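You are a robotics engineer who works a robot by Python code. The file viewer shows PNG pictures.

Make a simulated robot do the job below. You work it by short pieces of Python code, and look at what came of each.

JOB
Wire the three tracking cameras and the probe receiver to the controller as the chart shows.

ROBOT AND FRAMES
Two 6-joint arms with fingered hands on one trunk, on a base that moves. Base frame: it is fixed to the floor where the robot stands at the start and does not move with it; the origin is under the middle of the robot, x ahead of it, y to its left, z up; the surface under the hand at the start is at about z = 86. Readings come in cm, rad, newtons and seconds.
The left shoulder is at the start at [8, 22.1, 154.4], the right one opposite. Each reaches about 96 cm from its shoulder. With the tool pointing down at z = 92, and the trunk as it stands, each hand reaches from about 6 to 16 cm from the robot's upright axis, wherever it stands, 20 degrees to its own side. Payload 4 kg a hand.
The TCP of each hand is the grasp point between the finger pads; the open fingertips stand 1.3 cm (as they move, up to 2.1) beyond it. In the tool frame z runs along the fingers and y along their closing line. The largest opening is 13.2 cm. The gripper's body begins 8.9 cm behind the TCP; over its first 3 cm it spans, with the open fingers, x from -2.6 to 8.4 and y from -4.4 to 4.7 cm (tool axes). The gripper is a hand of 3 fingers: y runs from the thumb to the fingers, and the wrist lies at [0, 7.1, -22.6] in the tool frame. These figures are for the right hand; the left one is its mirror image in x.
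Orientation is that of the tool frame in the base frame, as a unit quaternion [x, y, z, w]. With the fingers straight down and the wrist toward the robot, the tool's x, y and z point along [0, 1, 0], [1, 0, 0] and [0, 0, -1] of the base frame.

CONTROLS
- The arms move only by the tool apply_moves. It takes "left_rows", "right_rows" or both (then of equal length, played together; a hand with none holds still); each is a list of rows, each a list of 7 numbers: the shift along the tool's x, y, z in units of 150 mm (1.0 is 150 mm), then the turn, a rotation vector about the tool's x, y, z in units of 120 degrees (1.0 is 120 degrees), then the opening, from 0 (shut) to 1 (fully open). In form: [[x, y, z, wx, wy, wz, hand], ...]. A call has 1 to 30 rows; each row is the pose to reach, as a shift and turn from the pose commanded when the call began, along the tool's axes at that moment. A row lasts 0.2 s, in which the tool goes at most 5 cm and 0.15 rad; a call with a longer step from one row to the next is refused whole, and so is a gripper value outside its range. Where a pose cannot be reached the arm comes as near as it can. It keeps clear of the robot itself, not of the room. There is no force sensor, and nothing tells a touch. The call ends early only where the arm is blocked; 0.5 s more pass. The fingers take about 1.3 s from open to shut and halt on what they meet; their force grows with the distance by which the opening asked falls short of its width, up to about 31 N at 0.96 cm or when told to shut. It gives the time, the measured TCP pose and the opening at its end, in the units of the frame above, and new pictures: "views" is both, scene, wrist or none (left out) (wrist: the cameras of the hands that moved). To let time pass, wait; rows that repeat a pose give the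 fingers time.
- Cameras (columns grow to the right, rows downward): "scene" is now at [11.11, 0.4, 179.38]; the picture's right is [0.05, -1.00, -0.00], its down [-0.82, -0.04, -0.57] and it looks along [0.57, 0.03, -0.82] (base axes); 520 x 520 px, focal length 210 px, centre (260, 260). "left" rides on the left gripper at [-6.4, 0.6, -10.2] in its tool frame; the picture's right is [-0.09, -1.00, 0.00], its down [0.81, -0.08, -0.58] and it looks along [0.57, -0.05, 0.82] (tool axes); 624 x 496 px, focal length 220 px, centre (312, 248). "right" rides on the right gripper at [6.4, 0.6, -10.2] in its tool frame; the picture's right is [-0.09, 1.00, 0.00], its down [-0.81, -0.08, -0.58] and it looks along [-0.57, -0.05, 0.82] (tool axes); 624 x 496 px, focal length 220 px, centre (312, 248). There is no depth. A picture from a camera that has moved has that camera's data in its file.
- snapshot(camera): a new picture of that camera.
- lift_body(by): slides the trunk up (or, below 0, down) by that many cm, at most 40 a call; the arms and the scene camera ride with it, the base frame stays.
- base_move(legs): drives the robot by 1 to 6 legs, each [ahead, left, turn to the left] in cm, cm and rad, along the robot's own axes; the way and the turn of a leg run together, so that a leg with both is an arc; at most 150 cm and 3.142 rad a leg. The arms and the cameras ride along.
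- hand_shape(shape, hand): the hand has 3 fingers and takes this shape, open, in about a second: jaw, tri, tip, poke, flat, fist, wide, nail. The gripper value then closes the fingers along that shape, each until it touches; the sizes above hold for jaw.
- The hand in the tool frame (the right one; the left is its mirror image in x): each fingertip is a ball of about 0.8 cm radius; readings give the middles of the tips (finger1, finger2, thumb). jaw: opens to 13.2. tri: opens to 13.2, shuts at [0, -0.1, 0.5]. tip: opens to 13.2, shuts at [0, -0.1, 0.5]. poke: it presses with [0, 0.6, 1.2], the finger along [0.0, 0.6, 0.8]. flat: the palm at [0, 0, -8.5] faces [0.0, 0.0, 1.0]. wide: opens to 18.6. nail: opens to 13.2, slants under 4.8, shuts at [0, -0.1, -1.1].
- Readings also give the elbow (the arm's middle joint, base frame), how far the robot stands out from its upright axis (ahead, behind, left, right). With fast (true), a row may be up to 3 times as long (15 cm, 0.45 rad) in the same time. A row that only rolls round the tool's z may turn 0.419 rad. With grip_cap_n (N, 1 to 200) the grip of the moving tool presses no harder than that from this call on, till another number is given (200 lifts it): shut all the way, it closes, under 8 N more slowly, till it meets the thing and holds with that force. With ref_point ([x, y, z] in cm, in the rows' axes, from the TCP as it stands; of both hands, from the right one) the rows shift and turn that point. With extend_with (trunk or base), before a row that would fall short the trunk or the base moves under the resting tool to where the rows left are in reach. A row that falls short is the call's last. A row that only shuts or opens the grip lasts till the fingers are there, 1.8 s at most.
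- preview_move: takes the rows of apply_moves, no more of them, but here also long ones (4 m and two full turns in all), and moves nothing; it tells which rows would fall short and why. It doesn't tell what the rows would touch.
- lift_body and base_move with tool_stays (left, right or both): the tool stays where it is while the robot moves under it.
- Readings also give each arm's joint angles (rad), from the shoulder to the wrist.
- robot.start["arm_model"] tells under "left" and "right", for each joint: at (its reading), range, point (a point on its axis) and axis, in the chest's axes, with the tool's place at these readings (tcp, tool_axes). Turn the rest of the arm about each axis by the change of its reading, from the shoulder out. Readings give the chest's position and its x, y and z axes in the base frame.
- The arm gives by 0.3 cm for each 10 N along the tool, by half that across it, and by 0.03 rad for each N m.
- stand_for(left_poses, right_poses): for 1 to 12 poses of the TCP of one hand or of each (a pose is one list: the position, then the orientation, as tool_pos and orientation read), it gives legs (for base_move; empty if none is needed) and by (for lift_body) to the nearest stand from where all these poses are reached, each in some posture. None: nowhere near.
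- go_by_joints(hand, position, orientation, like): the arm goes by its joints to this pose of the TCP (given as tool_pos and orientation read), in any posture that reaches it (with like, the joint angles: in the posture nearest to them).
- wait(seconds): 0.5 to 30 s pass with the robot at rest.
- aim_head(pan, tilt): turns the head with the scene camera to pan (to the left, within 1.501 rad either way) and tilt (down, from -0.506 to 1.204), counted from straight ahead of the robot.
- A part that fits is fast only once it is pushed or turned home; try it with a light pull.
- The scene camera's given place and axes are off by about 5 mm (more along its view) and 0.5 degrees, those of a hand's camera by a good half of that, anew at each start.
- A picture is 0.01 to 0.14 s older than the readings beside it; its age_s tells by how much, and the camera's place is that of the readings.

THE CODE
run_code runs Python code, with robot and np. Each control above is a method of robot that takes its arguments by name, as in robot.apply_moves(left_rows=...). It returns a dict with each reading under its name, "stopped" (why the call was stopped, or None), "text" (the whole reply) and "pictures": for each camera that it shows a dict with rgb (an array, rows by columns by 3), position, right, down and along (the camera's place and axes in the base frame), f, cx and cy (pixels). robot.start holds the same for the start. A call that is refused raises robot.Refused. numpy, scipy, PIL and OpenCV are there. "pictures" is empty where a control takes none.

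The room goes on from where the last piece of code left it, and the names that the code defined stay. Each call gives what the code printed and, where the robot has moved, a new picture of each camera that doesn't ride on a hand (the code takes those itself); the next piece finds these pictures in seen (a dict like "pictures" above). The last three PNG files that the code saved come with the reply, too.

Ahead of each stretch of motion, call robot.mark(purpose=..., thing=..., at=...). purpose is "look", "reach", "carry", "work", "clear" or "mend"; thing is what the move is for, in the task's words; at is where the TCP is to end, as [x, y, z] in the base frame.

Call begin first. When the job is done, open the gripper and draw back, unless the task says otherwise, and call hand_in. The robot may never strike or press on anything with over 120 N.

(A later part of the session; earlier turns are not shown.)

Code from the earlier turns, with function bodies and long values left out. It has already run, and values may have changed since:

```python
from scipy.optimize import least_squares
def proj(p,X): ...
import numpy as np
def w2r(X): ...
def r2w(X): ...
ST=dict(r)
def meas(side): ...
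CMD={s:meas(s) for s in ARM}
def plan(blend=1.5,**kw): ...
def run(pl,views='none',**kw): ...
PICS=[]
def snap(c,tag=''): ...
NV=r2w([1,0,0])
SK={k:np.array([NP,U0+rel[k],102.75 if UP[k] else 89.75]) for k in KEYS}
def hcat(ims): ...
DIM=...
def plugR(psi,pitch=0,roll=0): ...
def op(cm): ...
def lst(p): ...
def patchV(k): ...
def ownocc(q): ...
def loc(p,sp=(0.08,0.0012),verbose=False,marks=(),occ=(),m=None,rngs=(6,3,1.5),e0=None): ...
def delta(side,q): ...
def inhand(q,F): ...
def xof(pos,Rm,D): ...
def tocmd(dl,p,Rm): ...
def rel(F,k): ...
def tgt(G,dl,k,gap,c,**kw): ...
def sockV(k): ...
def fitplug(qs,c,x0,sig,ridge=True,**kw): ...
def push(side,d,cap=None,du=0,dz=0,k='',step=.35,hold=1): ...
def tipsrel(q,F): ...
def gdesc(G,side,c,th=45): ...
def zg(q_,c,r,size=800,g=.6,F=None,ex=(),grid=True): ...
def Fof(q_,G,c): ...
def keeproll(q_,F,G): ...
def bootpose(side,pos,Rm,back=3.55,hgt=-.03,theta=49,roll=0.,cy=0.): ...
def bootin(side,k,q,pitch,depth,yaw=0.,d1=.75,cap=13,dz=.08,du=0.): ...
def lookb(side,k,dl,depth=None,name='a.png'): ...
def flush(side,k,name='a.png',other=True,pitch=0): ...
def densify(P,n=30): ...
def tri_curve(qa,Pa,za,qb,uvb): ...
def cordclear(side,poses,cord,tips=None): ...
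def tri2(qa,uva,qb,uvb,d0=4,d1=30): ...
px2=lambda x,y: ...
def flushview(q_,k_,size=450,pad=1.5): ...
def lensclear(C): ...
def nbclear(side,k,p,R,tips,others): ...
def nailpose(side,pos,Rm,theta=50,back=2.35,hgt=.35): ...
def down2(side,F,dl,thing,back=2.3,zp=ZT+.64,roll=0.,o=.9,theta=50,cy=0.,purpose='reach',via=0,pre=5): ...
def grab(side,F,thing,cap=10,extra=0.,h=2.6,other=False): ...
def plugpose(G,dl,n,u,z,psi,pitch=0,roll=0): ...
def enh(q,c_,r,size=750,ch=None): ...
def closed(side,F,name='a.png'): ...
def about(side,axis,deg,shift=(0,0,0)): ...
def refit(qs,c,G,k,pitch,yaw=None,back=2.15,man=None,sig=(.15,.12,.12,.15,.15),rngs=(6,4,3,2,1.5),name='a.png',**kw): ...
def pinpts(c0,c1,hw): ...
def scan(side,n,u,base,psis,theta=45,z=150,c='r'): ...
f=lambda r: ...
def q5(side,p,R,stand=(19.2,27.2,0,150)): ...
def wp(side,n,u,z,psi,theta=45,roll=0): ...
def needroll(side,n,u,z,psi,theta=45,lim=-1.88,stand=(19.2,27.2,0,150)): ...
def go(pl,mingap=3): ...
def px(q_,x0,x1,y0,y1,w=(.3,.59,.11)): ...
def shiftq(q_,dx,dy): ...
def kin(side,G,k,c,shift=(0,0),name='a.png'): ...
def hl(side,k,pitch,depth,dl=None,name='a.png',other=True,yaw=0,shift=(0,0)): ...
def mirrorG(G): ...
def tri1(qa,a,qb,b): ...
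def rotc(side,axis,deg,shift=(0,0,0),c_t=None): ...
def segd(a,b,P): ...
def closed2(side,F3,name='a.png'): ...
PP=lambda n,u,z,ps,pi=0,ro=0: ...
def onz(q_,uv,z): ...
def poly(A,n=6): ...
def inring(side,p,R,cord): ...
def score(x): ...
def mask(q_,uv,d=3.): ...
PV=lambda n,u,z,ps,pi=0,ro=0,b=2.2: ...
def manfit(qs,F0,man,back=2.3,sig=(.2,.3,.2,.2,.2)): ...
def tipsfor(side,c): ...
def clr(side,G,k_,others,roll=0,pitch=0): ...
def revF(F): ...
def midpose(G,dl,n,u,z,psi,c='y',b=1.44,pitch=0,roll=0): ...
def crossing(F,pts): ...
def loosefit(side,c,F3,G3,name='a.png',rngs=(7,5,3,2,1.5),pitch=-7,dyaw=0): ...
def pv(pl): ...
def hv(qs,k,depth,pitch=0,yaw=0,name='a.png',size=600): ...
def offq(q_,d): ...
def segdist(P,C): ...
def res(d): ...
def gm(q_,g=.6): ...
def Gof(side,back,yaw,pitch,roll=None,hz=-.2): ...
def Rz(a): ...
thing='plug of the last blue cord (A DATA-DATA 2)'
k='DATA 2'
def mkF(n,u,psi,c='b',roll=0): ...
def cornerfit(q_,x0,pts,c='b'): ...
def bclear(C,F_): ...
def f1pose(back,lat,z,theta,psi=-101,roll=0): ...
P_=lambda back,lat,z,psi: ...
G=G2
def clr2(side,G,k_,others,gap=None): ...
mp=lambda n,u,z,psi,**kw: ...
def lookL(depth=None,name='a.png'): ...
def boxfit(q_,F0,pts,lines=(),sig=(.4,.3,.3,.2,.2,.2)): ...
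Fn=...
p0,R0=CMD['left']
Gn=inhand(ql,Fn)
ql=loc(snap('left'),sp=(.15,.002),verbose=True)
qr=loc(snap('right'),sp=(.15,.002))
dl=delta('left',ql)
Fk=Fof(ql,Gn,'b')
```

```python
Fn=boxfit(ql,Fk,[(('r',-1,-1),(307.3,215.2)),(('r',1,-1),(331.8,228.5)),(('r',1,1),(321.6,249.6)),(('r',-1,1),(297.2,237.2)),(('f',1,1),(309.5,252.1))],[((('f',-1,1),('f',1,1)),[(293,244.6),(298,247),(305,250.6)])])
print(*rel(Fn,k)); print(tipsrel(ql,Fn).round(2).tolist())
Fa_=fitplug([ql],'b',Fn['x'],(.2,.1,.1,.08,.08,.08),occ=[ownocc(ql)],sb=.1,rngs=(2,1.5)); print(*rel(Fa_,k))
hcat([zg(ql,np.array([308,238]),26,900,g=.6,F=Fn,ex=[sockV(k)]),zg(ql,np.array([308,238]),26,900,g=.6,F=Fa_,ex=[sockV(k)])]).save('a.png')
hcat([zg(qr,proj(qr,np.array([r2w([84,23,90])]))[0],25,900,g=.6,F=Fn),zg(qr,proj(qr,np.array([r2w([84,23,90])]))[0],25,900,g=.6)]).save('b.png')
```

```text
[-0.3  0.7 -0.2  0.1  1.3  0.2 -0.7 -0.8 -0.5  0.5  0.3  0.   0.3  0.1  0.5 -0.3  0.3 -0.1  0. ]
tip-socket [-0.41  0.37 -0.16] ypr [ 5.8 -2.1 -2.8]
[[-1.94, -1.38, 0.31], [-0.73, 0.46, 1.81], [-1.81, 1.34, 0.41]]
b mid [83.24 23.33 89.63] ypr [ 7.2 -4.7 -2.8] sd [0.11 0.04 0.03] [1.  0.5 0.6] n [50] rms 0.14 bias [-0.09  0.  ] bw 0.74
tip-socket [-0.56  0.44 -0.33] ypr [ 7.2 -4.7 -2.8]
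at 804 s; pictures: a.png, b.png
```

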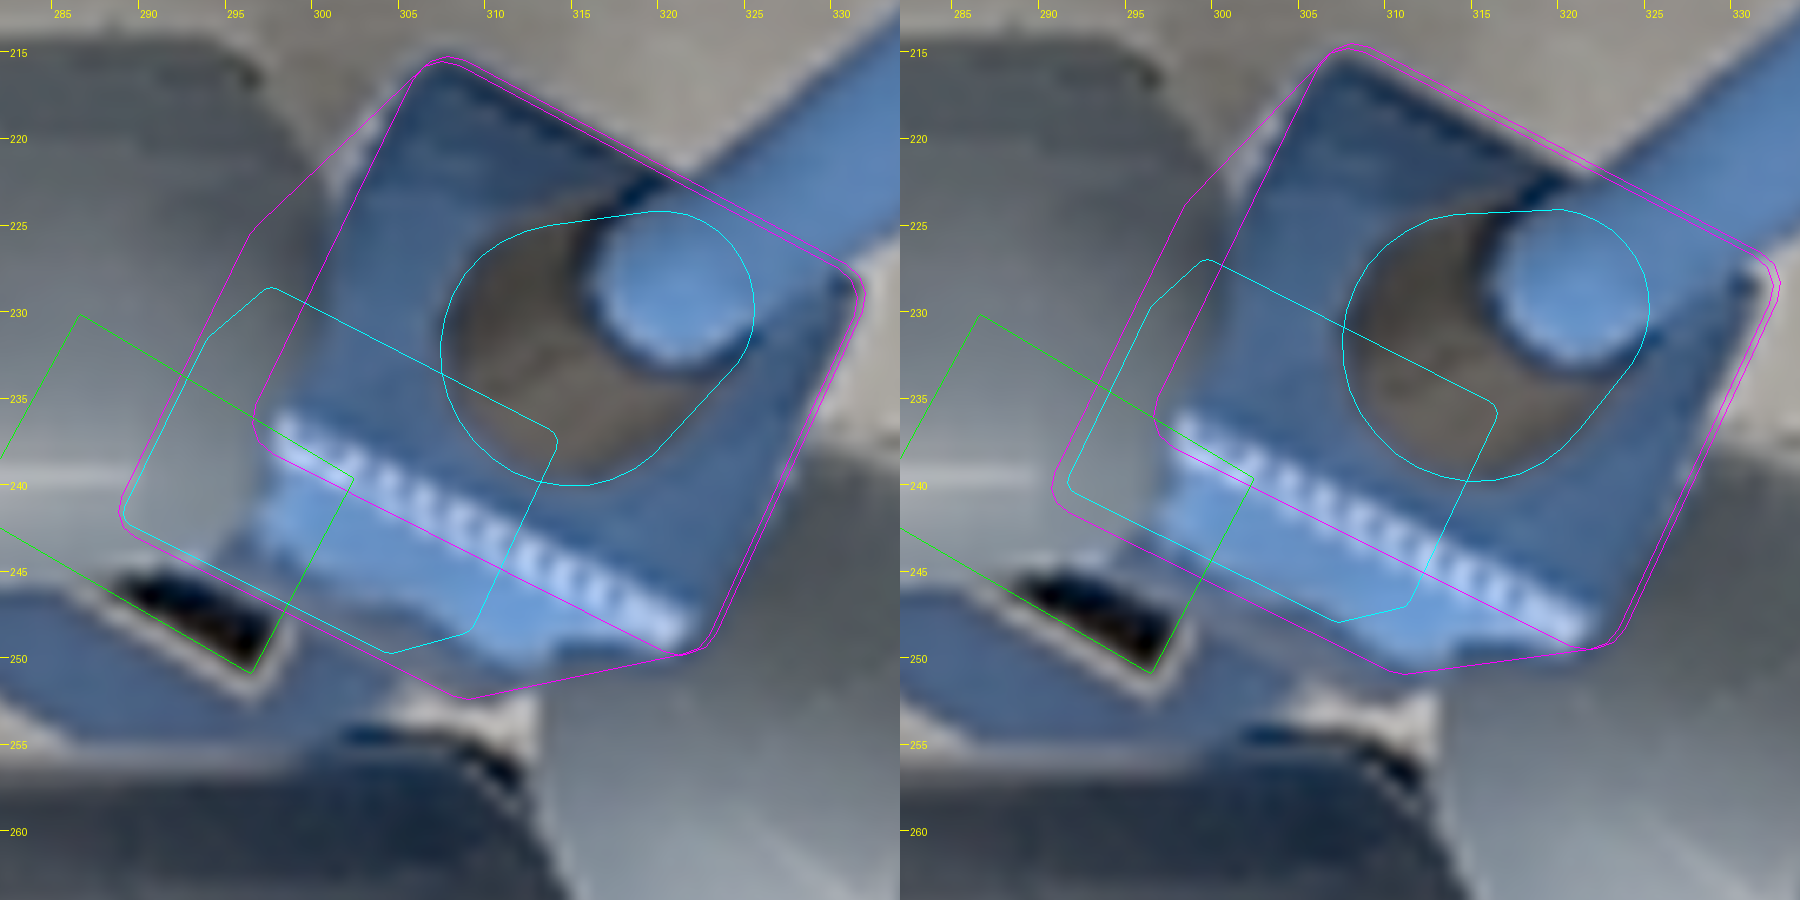

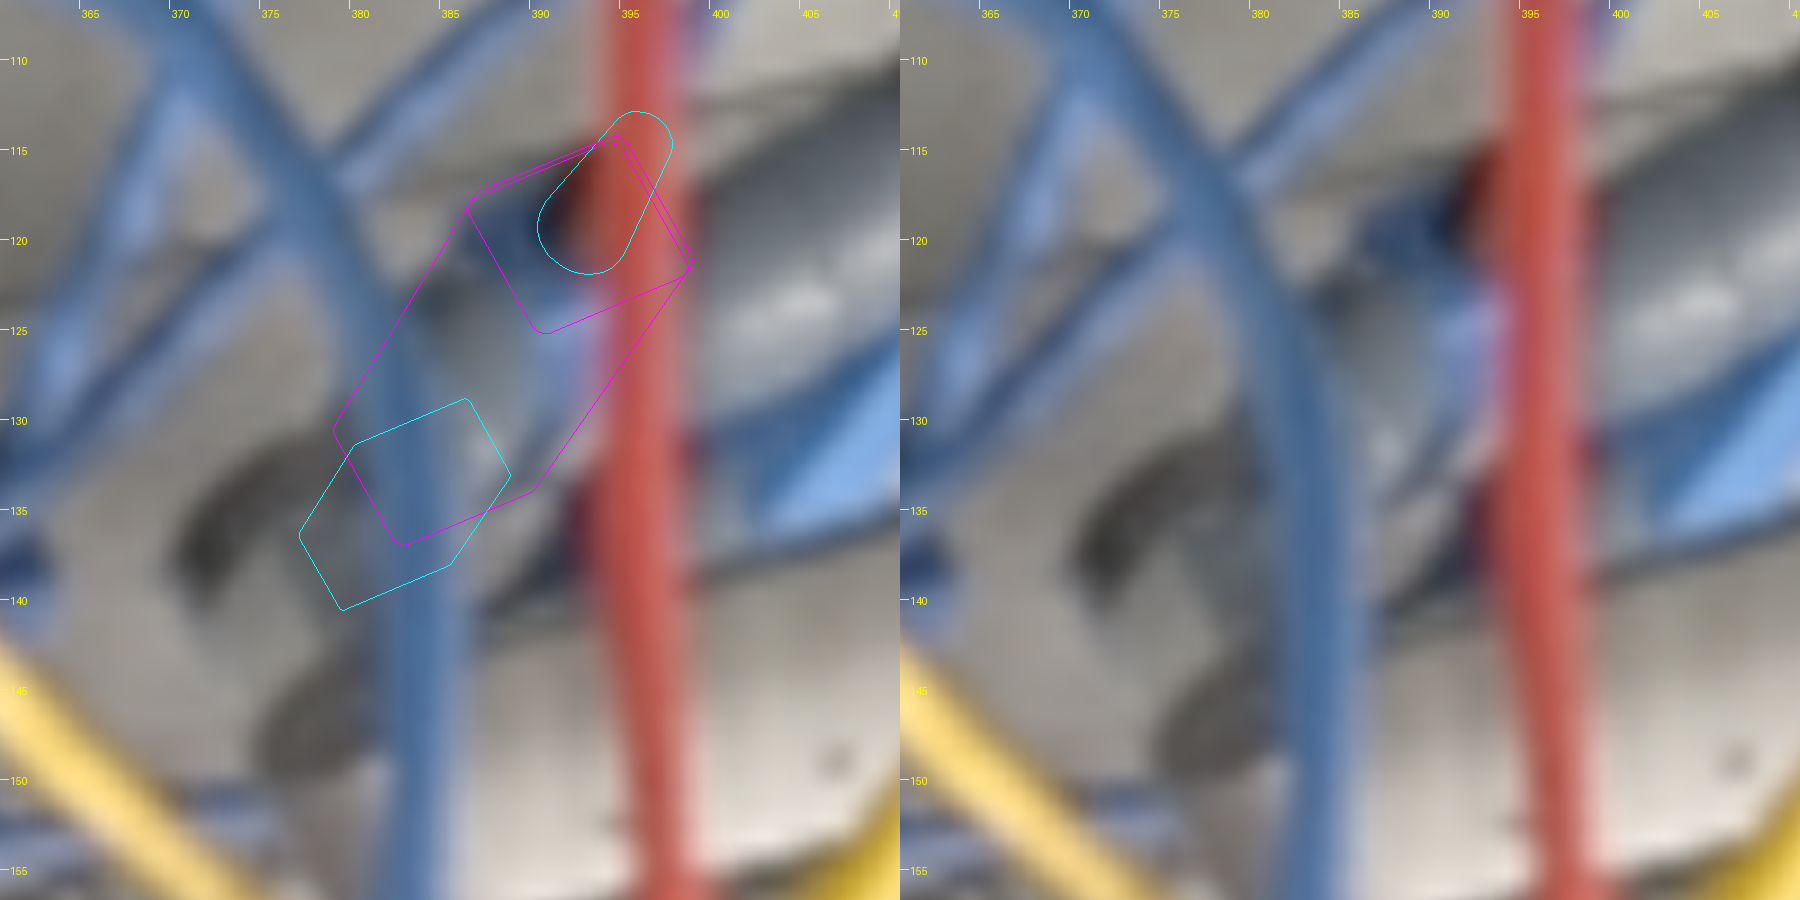

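```python
G=inhand(ql,Fn); print(*gdesc(G,'left','b')); print([clr2('left',G,k,['DATA 1','DATA 3'],gap=g_) for g_ in (0,-.6,-1.29)])
pe,Re=tgt(G,dl,k,.35,'b'); robot.mark(purpose='mend',thing='plug at DATA 2: line up',at=lst(pe))
pl=plan(left=[(pe,Re,0.,.2)]); run({'left':pl['left']+[pl['left'][-1]]})
ql,qr,dl=lookL()
```

```text
front face from pinch [ 1.84  0.11 -0.46] yaw,pitch,roll [ 7.4 -4.   3.7]
[({'DATA 1': [0.81, 0.23], 'DATA 3': [0.64, 1.21]}, 'panel', 1.16, 'lens', 11.86), ({'DATA 1': [0.44, 0.13], 'DATA 3': [0.5, 1.43]}, 'panel', 0.56, 'lens', 11.58), ({'DATA 1': [0.11, 0.01], 'DATA 3': [0.49, 1.76]}, 'panel', -0.13, 'lens', 11.29)]
left t 806.1 rig [83.7  23.5  89.87] err [-0.14 -0.1  -0.05] rot [ 0.12 -0.1  -0.04] open 0.31
tip-socket [-0.54 -0.05 -0.14] ypr [ 0.2  0.  -0.2] true-cmd [-0.16 -0.13 -0.08] lag [-0.19 -0.05 -0.14] [[-1.24, 1.34, -0.97], [1.24, 0.39, -1.21], [-0.05, -1.05, -1.3]]
at 806 s; pictures: scene, a.png
```

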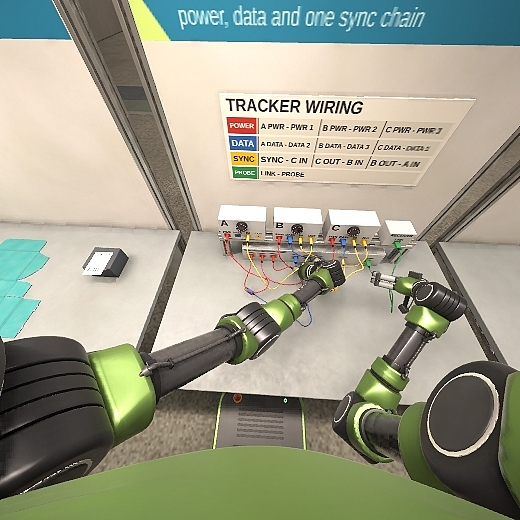

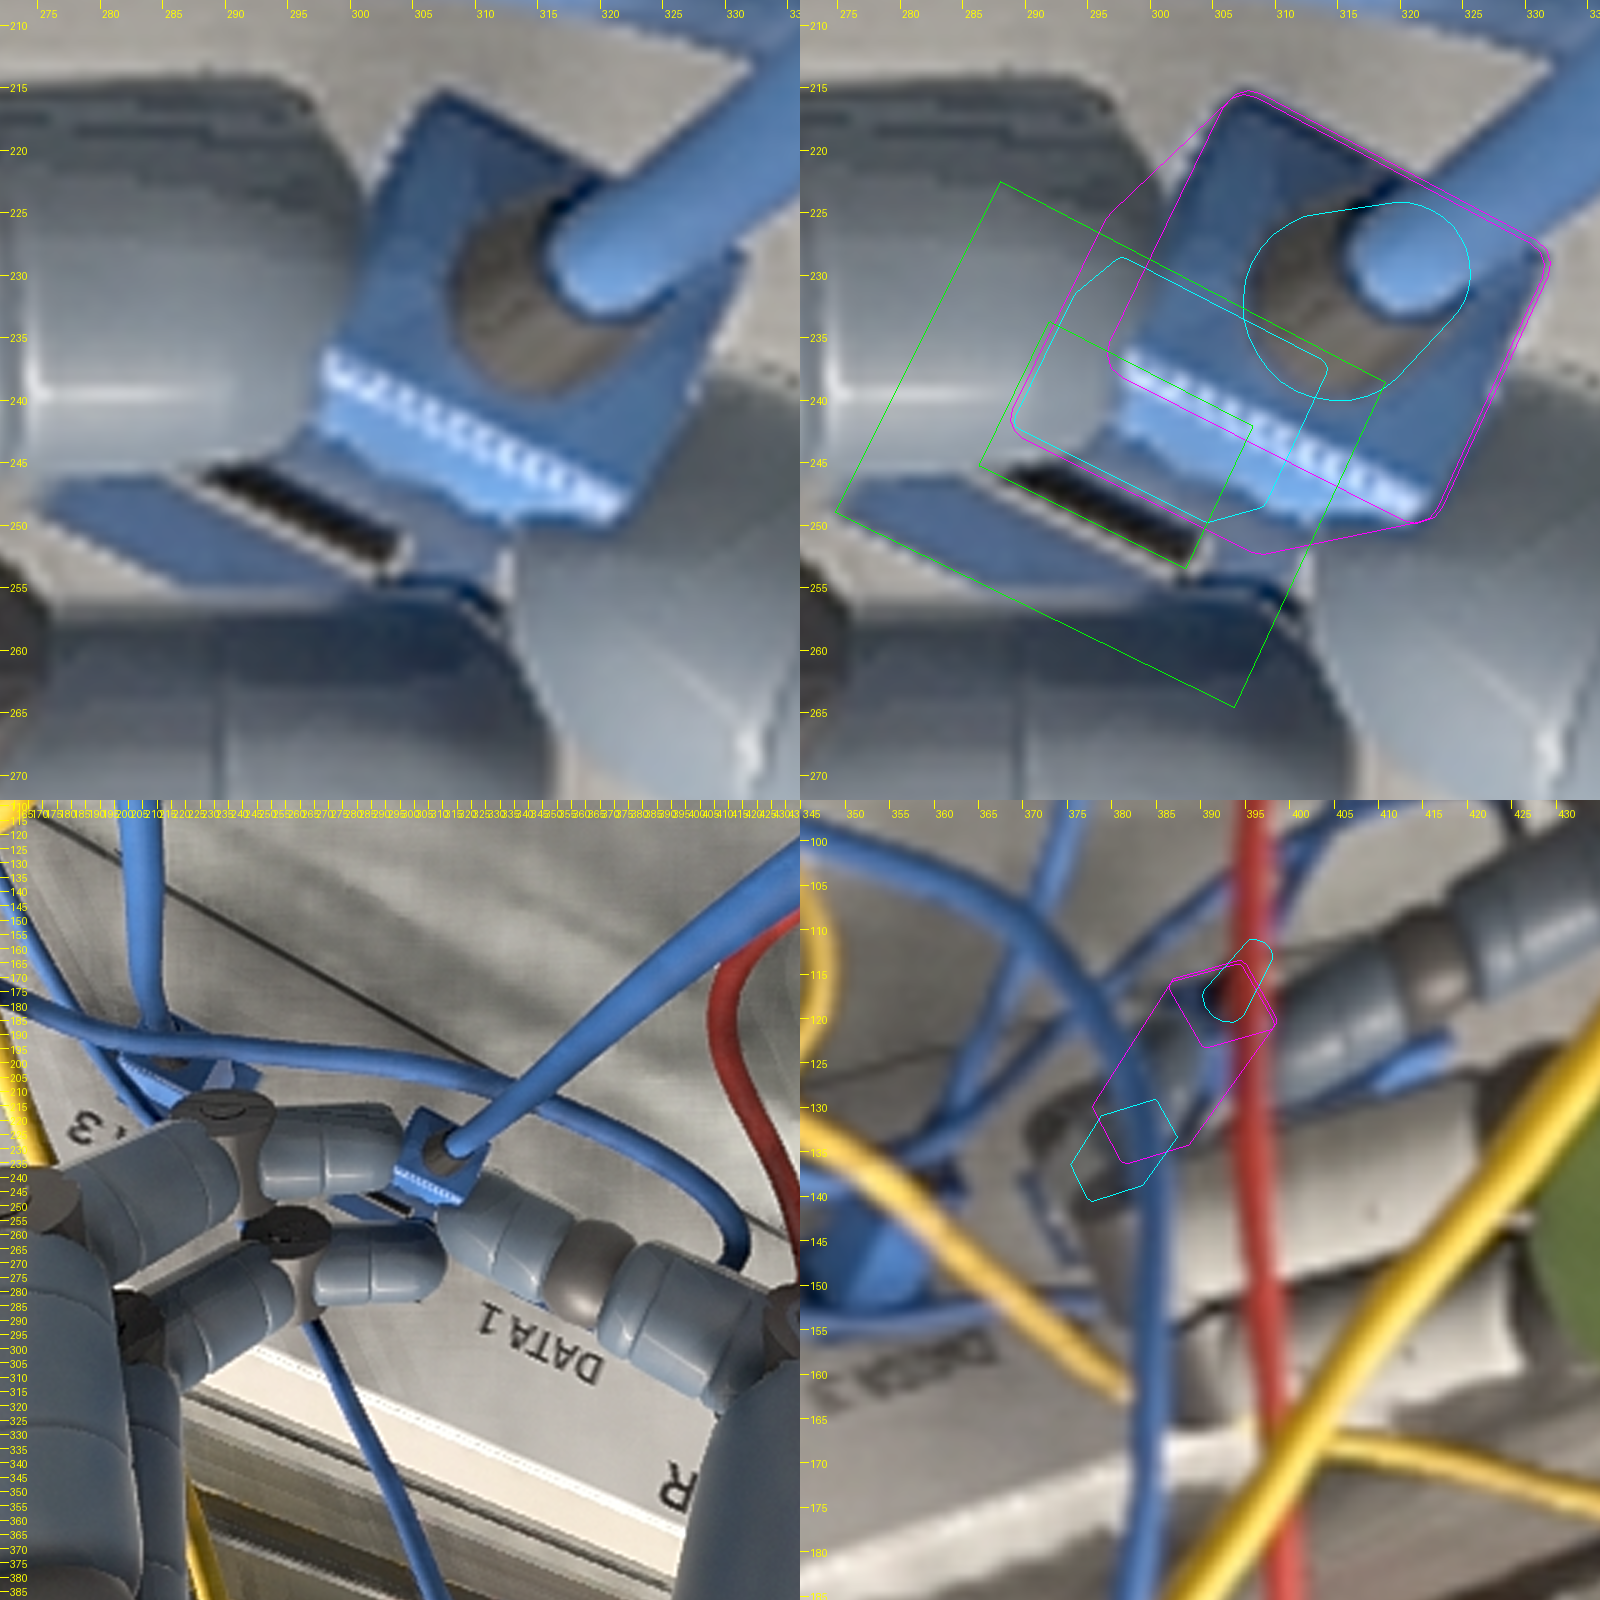

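```python
out=[]
for p_ in PICS:
    if p_['cam']=='scene' or 'tool' not in p_: continue
    t_=w2r(p_['tool'][0])
    for k_ in ('DATA 1','DATA 3','C DATA','B DATA'):
        d_=t_-SK[k_]
        if -3.6<d_[0]<0 and abs(d_[1])<1.3 and abs(d_[2])<1.3: out.append((p_['i'],p_['cam'],k_,d_.round(2).tolist(),p_['st']['time_s']))
for o_ in out: print(o_)
```

```text
(24, 'right', 'DATA 1', [-3.56, -0.28, 1.29], 39.1)
(30, 'right', 'DATA 1', [-2.99, -0.1, 1.26], 42.8)
(45, 'right', 'C DATA', [-3.56, -0.42, 1.21], 69.2)
(118, 'left', 'DATA 3', [-1.95, 0.39, 1.26], 180.1)
(120, 'left', 'DATA 3', [-2.12, 0.44, 1.24], 181.9)
(229, 'left', 'B DATA', [-3.52, 0.29, 0.13], 308.5)
(231, 'left', 'B DATA', [-2.18, 0.13, 0.04], 310.8)
(233, 'left', 'B DATA', [-1.59, 0.11, 0.06], 312.3)
(235, 'left', 'B DATA', [-2.82, 0.44, -0.18], 316.0)
(237, 'left', 'B DATA', [-2.57, 0.27, -0.27], 318.9)
(239, 'left', 'B DATA', [-2.85, 0.37, 0.0], 320.5)
at 806 s; pictures: none, as the robot has not moved
```

```python
import inspect,time
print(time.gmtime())
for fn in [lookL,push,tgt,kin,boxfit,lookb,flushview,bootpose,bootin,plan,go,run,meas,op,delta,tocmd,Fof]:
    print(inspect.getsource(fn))
print(k,thing,dl); print(gdesc(G))
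```

```text
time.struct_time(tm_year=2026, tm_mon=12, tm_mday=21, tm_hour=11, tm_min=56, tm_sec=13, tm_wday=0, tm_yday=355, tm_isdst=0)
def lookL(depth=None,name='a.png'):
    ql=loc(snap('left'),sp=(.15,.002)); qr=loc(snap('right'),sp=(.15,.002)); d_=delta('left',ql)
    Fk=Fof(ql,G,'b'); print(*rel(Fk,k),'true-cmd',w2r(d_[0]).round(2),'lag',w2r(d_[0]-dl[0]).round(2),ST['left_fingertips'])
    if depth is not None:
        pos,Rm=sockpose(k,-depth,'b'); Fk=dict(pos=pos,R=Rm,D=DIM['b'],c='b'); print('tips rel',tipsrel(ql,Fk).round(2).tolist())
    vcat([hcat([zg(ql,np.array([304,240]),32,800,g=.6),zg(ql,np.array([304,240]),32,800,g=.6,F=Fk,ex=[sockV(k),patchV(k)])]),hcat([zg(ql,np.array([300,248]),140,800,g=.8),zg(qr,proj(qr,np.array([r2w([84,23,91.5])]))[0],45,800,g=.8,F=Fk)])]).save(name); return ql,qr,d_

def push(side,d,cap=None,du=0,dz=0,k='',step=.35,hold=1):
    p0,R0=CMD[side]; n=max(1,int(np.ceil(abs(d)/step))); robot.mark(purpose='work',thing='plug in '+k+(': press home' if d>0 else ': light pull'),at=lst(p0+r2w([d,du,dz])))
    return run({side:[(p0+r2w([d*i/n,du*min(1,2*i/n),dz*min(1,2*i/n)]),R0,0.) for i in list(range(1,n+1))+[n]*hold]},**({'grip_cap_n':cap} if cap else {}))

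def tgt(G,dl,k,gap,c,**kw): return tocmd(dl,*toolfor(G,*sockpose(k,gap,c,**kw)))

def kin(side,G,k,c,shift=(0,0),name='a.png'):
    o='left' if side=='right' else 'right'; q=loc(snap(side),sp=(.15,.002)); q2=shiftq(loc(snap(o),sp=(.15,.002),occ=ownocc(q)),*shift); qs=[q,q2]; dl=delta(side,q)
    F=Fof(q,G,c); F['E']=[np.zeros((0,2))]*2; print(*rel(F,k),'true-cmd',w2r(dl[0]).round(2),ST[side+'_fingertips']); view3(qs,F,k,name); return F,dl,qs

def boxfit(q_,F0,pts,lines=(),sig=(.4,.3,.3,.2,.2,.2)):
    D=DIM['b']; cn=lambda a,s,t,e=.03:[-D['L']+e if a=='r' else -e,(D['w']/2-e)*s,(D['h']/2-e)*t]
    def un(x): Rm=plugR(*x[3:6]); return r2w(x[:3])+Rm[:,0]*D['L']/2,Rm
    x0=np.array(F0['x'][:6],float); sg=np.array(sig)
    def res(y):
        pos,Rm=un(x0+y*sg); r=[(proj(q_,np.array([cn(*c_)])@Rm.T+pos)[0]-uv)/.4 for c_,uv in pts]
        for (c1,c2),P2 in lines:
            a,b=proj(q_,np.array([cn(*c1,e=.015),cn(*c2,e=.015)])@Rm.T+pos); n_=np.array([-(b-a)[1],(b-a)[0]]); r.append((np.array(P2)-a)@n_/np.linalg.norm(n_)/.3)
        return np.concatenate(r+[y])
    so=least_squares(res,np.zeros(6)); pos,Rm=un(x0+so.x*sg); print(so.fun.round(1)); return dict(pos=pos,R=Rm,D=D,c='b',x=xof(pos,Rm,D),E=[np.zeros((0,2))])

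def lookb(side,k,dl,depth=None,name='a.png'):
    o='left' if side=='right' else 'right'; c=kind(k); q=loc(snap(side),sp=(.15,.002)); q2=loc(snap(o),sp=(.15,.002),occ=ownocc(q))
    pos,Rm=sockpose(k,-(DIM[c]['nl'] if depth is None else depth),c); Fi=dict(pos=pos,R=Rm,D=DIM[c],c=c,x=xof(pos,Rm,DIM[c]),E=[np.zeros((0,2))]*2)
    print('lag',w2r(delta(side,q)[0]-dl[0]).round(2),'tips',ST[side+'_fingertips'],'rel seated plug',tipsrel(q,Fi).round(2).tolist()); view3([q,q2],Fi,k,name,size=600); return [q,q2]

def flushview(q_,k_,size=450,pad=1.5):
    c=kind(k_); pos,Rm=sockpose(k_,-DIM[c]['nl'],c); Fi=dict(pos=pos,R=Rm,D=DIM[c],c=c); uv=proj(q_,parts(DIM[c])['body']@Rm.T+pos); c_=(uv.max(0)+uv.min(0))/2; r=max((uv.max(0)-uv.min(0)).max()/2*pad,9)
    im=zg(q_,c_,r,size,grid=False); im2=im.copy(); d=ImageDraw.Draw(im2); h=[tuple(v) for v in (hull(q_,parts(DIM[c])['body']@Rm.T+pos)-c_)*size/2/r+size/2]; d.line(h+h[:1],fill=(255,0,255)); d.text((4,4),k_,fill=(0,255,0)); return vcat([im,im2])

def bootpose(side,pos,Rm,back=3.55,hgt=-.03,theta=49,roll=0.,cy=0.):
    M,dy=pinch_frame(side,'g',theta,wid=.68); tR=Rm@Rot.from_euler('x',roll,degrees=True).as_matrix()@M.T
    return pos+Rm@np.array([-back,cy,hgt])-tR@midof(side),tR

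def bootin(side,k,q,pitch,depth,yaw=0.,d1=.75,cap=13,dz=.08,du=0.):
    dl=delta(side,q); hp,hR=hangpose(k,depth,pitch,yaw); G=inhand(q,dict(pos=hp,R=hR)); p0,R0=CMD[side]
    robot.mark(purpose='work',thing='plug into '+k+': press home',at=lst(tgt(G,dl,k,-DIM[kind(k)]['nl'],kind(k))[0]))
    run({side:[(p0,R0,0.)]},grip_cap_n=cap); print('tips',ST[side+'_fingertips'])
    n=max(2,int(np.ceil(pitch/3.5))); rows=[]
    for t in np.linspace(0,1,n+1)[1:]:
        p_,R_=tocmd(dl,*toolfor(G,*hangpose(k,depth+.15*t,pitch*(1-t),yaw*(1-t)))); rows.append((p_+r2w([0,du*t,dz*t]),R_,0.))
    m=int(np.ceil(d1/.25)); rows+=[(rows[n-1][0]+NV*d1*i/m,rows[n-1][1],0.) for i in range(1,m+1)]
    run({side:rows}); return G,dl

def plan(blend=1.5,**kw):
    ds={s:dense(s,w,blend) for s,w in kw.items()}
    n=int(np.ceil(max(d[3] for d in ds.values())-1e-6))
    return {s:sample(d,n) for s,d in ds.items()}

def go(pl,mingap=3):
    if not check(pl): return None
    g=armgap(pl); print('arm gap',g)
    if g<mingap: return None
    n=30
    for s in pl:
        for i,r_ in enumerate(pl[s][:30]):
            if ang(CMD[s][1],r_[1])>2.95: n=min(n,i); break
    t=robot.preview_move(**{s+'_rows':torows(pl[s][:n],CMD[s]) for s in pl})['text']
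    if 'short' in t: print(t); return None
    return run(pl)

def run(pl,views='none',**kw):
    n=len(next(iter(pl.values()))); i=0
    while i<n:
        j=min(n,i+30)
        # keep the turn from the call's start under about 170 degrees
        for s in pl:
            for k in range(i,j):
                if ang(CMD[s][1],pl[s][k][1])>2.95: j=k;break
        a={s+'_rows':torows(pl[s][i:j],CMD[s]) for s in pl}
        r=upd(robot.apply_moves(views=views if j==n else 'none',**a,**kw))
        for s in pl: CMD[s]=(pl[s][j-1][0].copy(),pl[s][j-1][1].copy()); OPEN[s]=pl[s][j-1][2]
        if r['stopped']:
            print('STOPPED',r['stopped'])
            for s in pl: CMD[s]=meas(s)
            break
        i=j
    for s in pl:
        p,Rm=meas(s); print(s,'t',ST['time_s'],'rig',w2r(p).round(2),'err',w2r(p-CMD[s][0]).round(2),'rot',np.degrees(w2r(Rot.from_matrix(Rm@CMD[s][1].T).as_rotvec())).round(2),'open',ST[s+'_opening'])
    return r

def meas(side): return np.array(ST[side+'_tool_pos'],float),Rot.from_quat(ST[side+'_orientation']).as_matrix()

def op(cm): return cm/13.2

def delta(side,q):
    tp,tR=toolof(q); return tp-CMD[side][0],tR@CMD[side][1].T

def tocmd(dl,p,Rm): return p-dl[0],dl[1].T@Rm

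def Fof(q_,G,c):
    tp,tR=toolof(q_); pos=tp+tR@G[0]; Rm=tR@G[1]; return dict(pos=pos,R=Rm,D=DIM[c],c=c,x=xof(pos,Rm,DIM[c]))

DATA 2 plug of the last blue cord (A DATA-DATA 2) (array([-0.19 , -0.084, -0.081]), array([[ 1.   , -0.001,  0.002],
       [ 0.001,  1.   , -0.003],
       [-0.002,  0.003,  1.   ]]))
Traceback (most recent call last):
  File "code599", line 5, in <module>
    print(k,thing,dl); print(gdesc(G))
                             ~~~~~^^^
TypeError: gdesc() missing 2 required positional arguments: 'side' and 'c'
at 806 s; pictures: none, as the robot has not moved
```

```python
p0,R0=CMD['left']; p1=p0+r2w([.25,0.0,.17])
robot.mark(purpose='carry',thing=thing,at=lst(p1))
run({'left':[(p0+r2w([.1,0,.17]),R0,0.),(p1,R0,0.)]})
ql,qr,dl=lookL()
```

```text
left t 806.7 rig [83.96 23.56 89.91] err [-0.13 -0.05 -0.18] rot [ 0.17 -0.06  0.11] open 0.31
tip-socket [-0.22  0.04  0.01] ypr [ 0.1  0.1 -0.2] true-cmd [-0.1  -0.04 -0.11] lag [ 0.07  0.09 -0.03] [[-1.24, 1.34, -0.97], [1.24, 0.39, -1.21], [-0.05, -1.05, -1.3]]
at 807 s; pictures: scene, a.png
```

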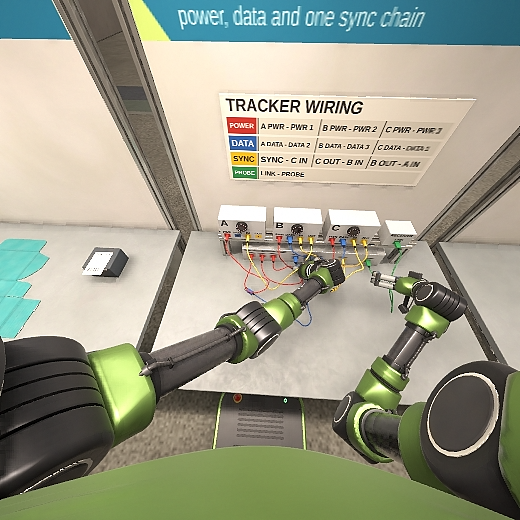

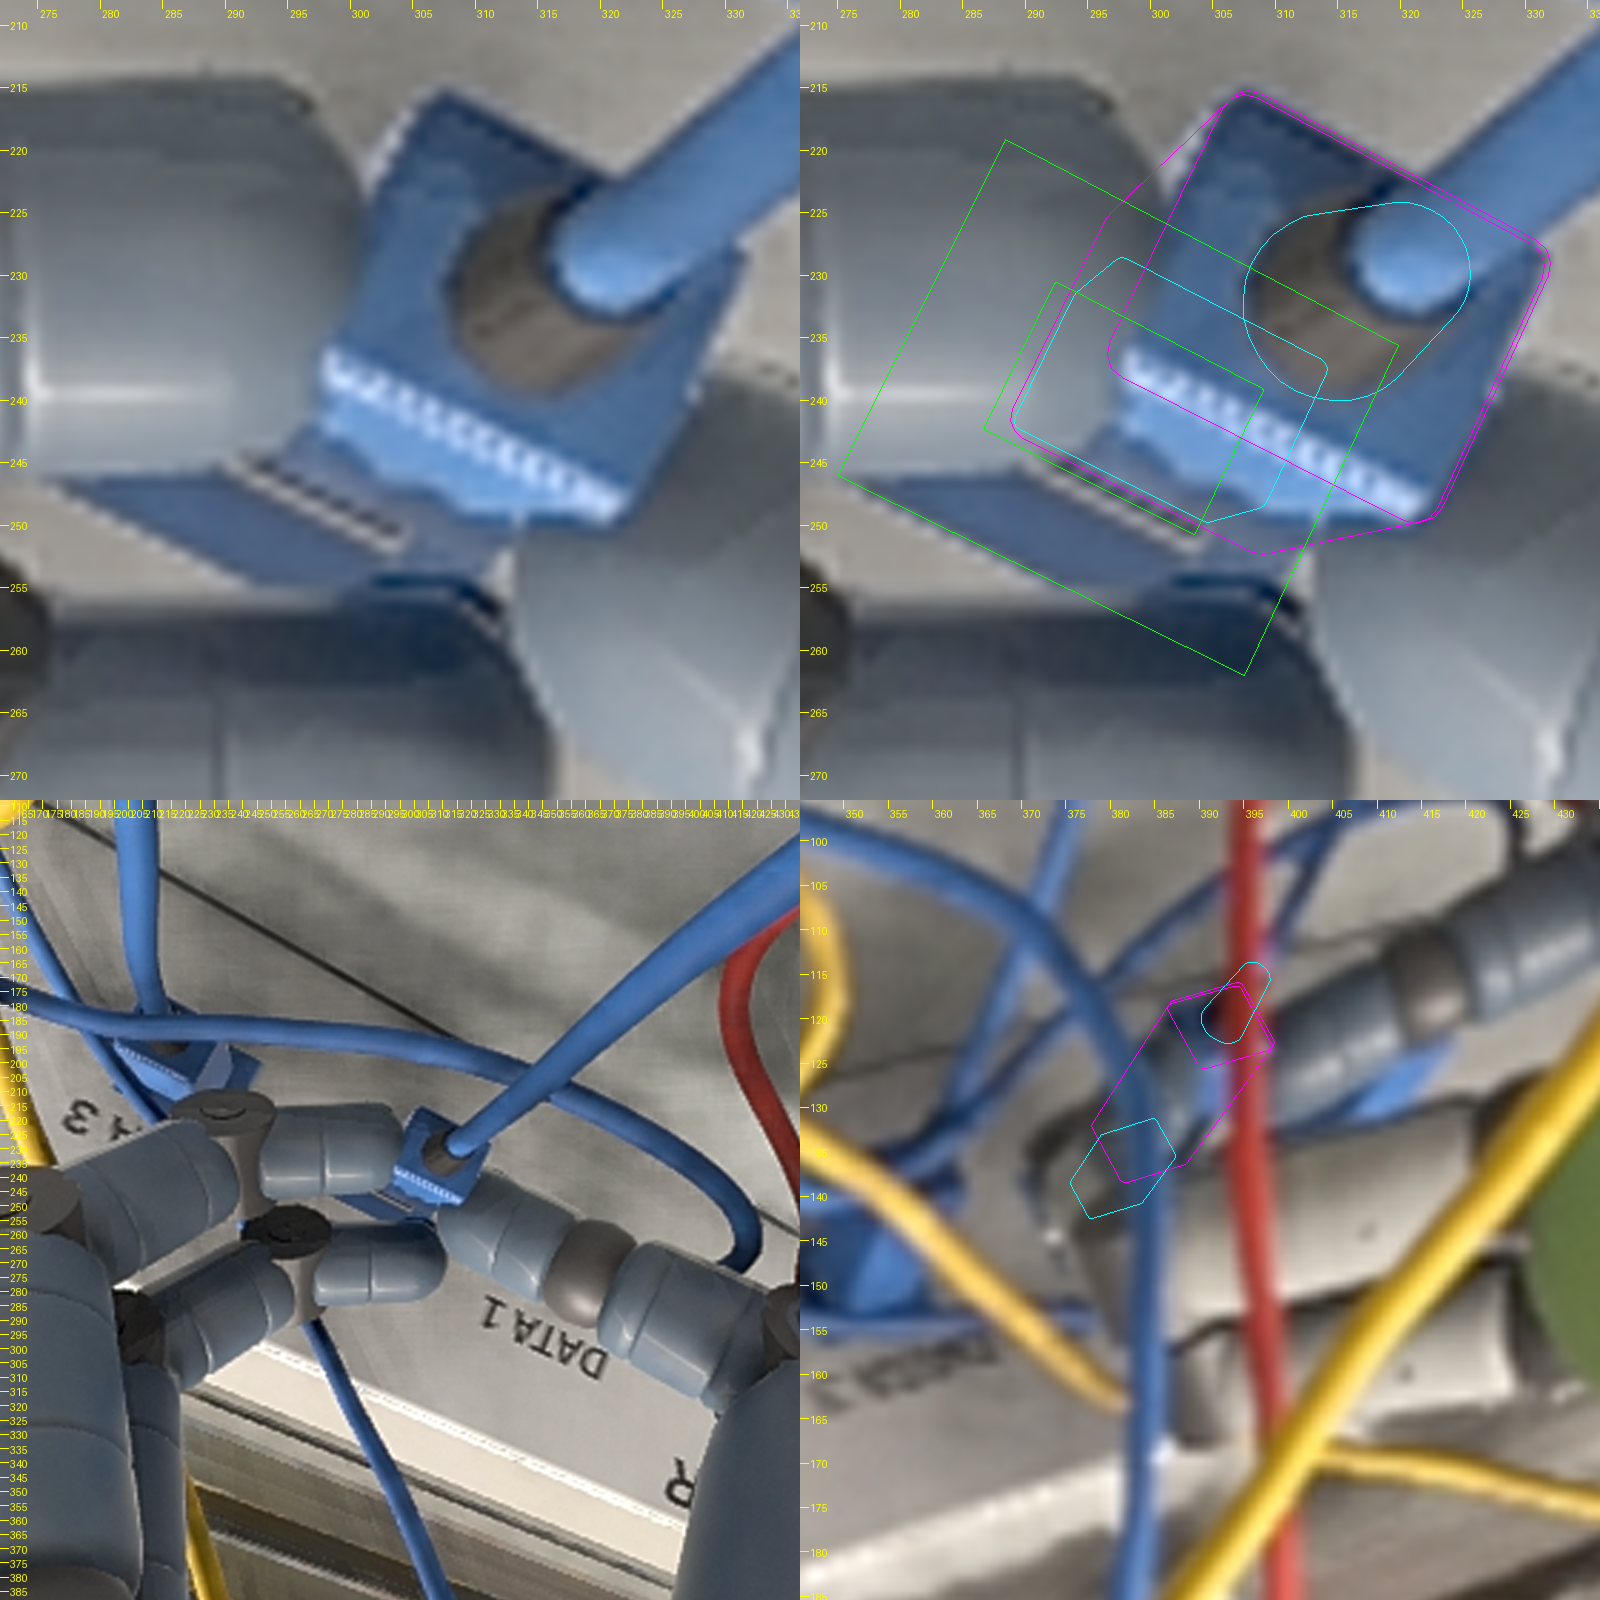

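```python
Fk=Fof(ql,G,'b')
hcat([zg(ql,np.array([298,246]),14,800,g=.6),zg(ql,np.array([298,246]),14,800,g=.6,F=Fk,ex=[sockV(k),patchV(k)])]).save('a.png')
print(DIM['b'])
```

```text
{'L': 2.72, 'w': 1.43, 'h': 1.22, 'nl': 1.29, 'nw': 1.17, 'nh': 0.8, 'box': True, 'ct': 0.15, 'hw': 1.26, 'hh': 0.88, 'bw': 0.73}
at 807 s; pictures: a.png
```

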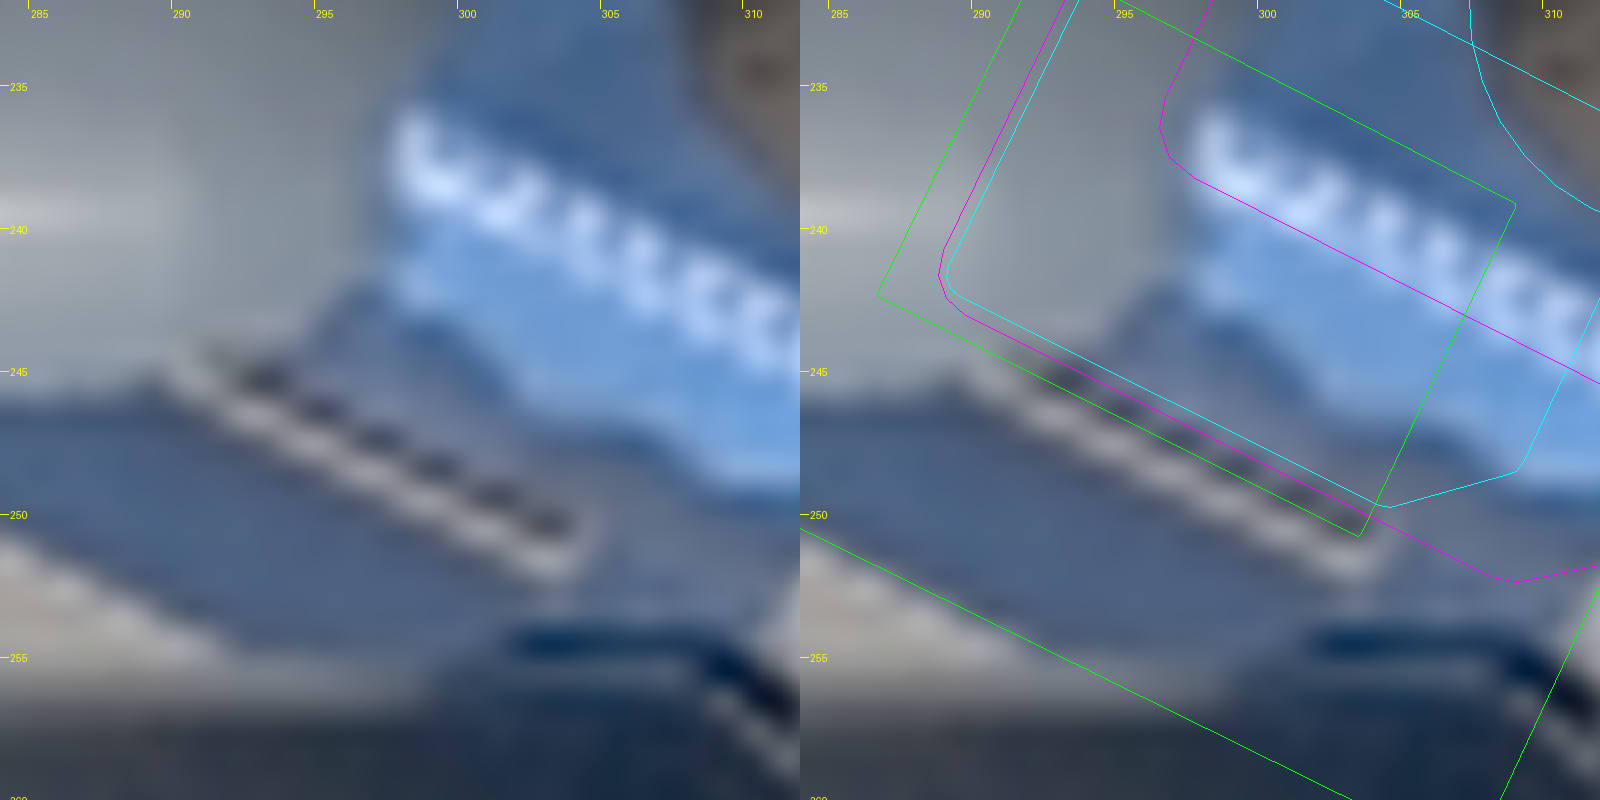

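```python
push('left',.75,cap=13,du=-.06,dz=.02,k=k,step=.25)
ql,qr,d2=lookL()
```

```text
left t 808.1 rig [84.72 23.53 89.92] err [-0.12 -0.01 -0.19] rot [ 0.17 -0.06  0.11] open 0.26
tip-socket [ 0.51 -0.09 -0.01] ypr [ 0.1  0.1 -0.1] true-cmd [-0.11 -0.1  -0.14] lag [-0.02 -0.07 -0.03] [[-1.24, 1.34, -0.97], [1.21, 0.08, -1.35], [-0.05, -1.05, -1.3]]
at 808 s; pictures: scene, a.png
```

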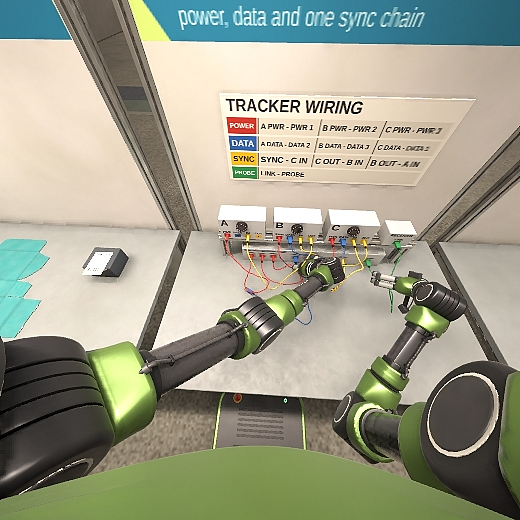

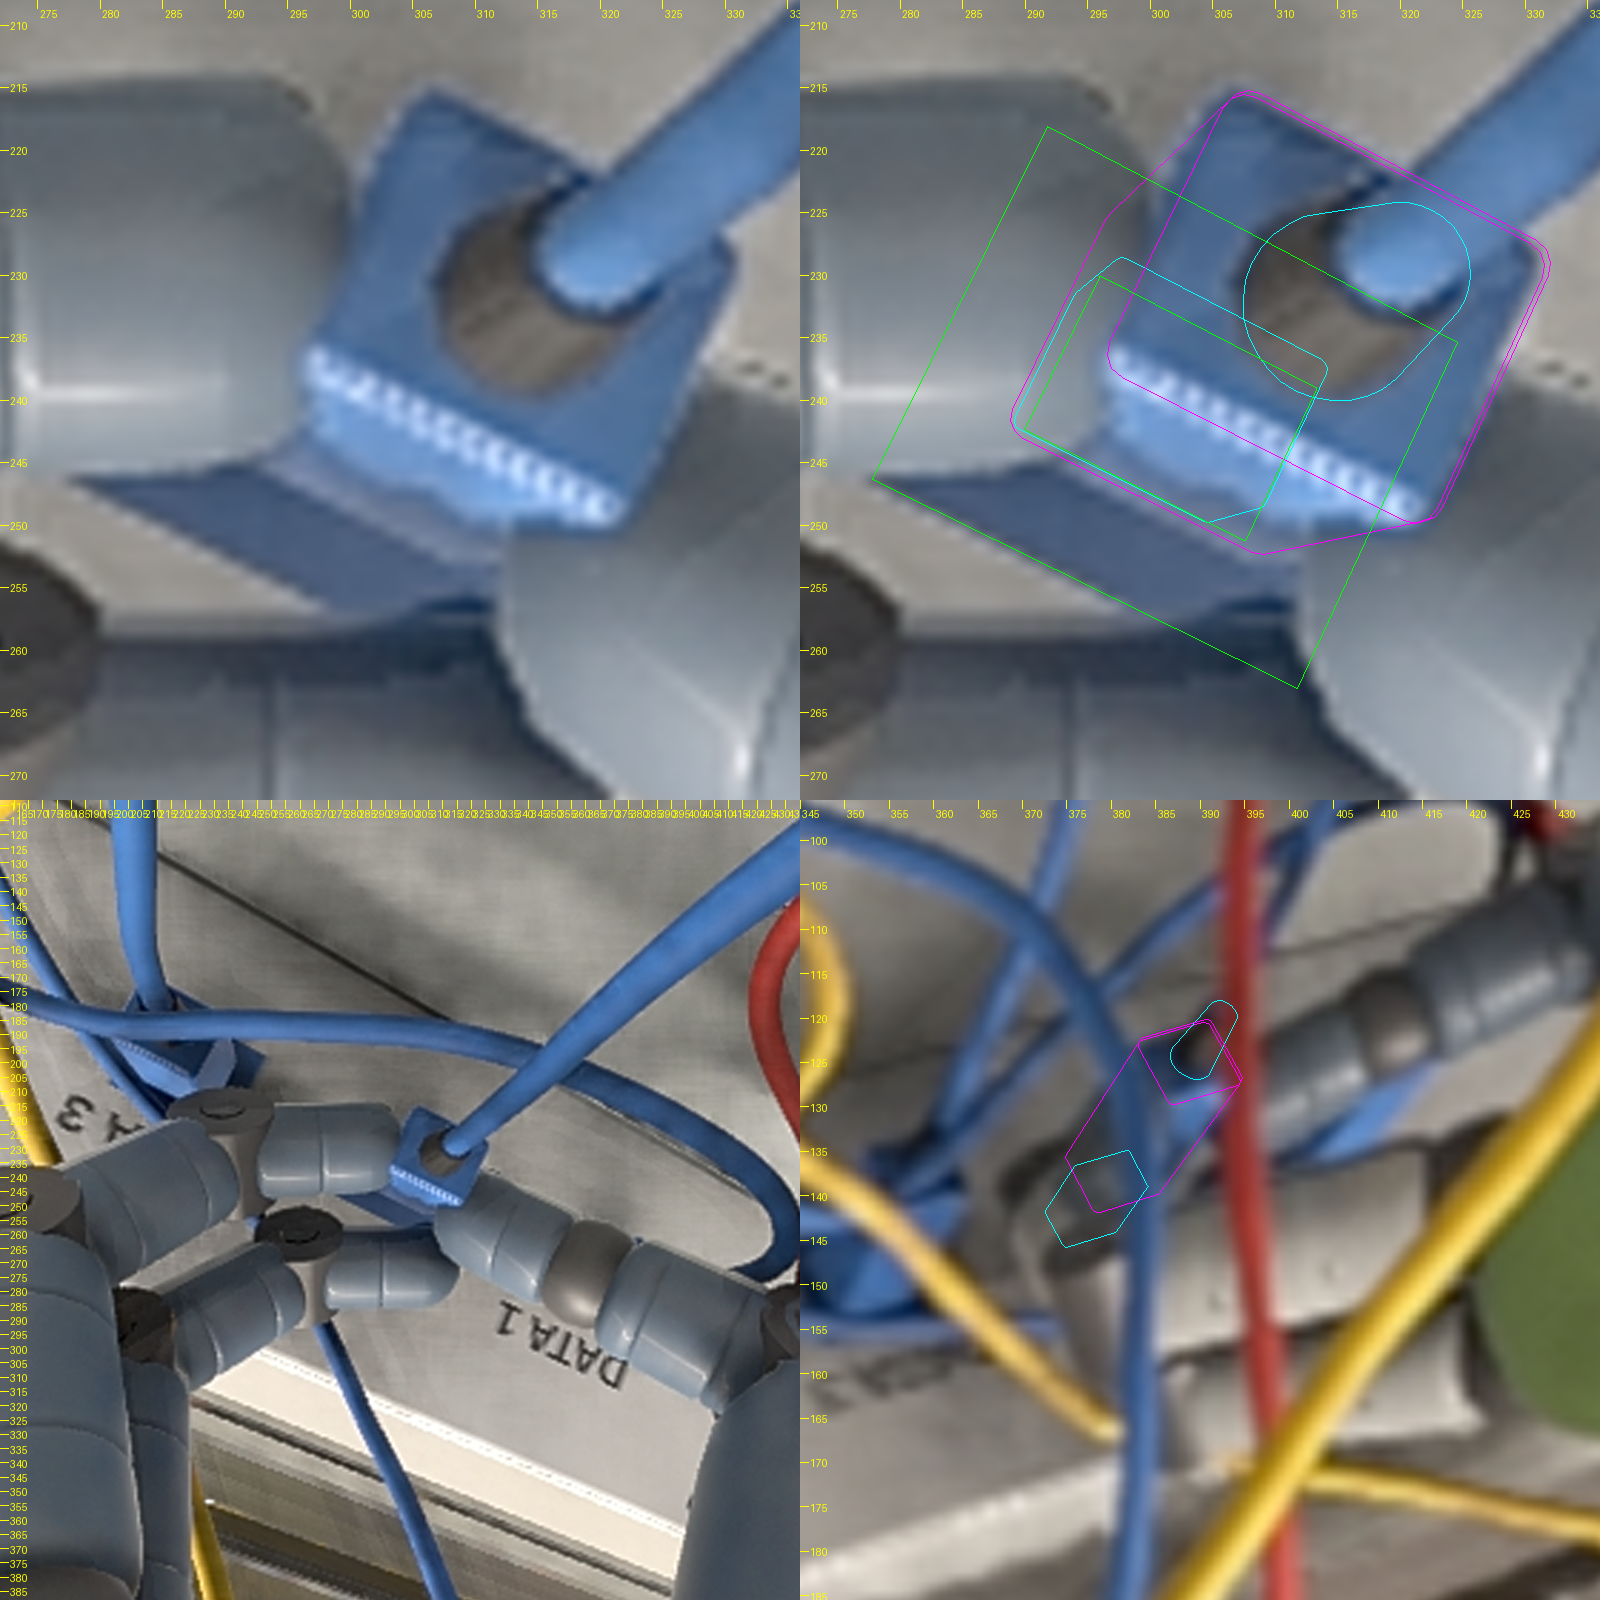

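```python
push('left',.6,cap=15,du=.02,dz=.0,k=k,step=.3)
ql,qr,d2=lookL()
```

```text
left t 808.9 rig [85.01 23.51 89.84] err [-0.44 -0.05 -0.27] rot [0.29 0.11 0.02] open 0.26
tip-socket [ 0.78 -0.13 -0.04] ypr [ 0.1  0.  -0.1] true-cmd [-0.44 -0.17 -0.17] lag [-0.35 -0.13 -0.06] [[-1.24, 1.34, -0.97], [1.23, -0.04, -1.42], [-0.02, -0.81, -1.42]]
at 809 s; pictures: scene, a.png
```

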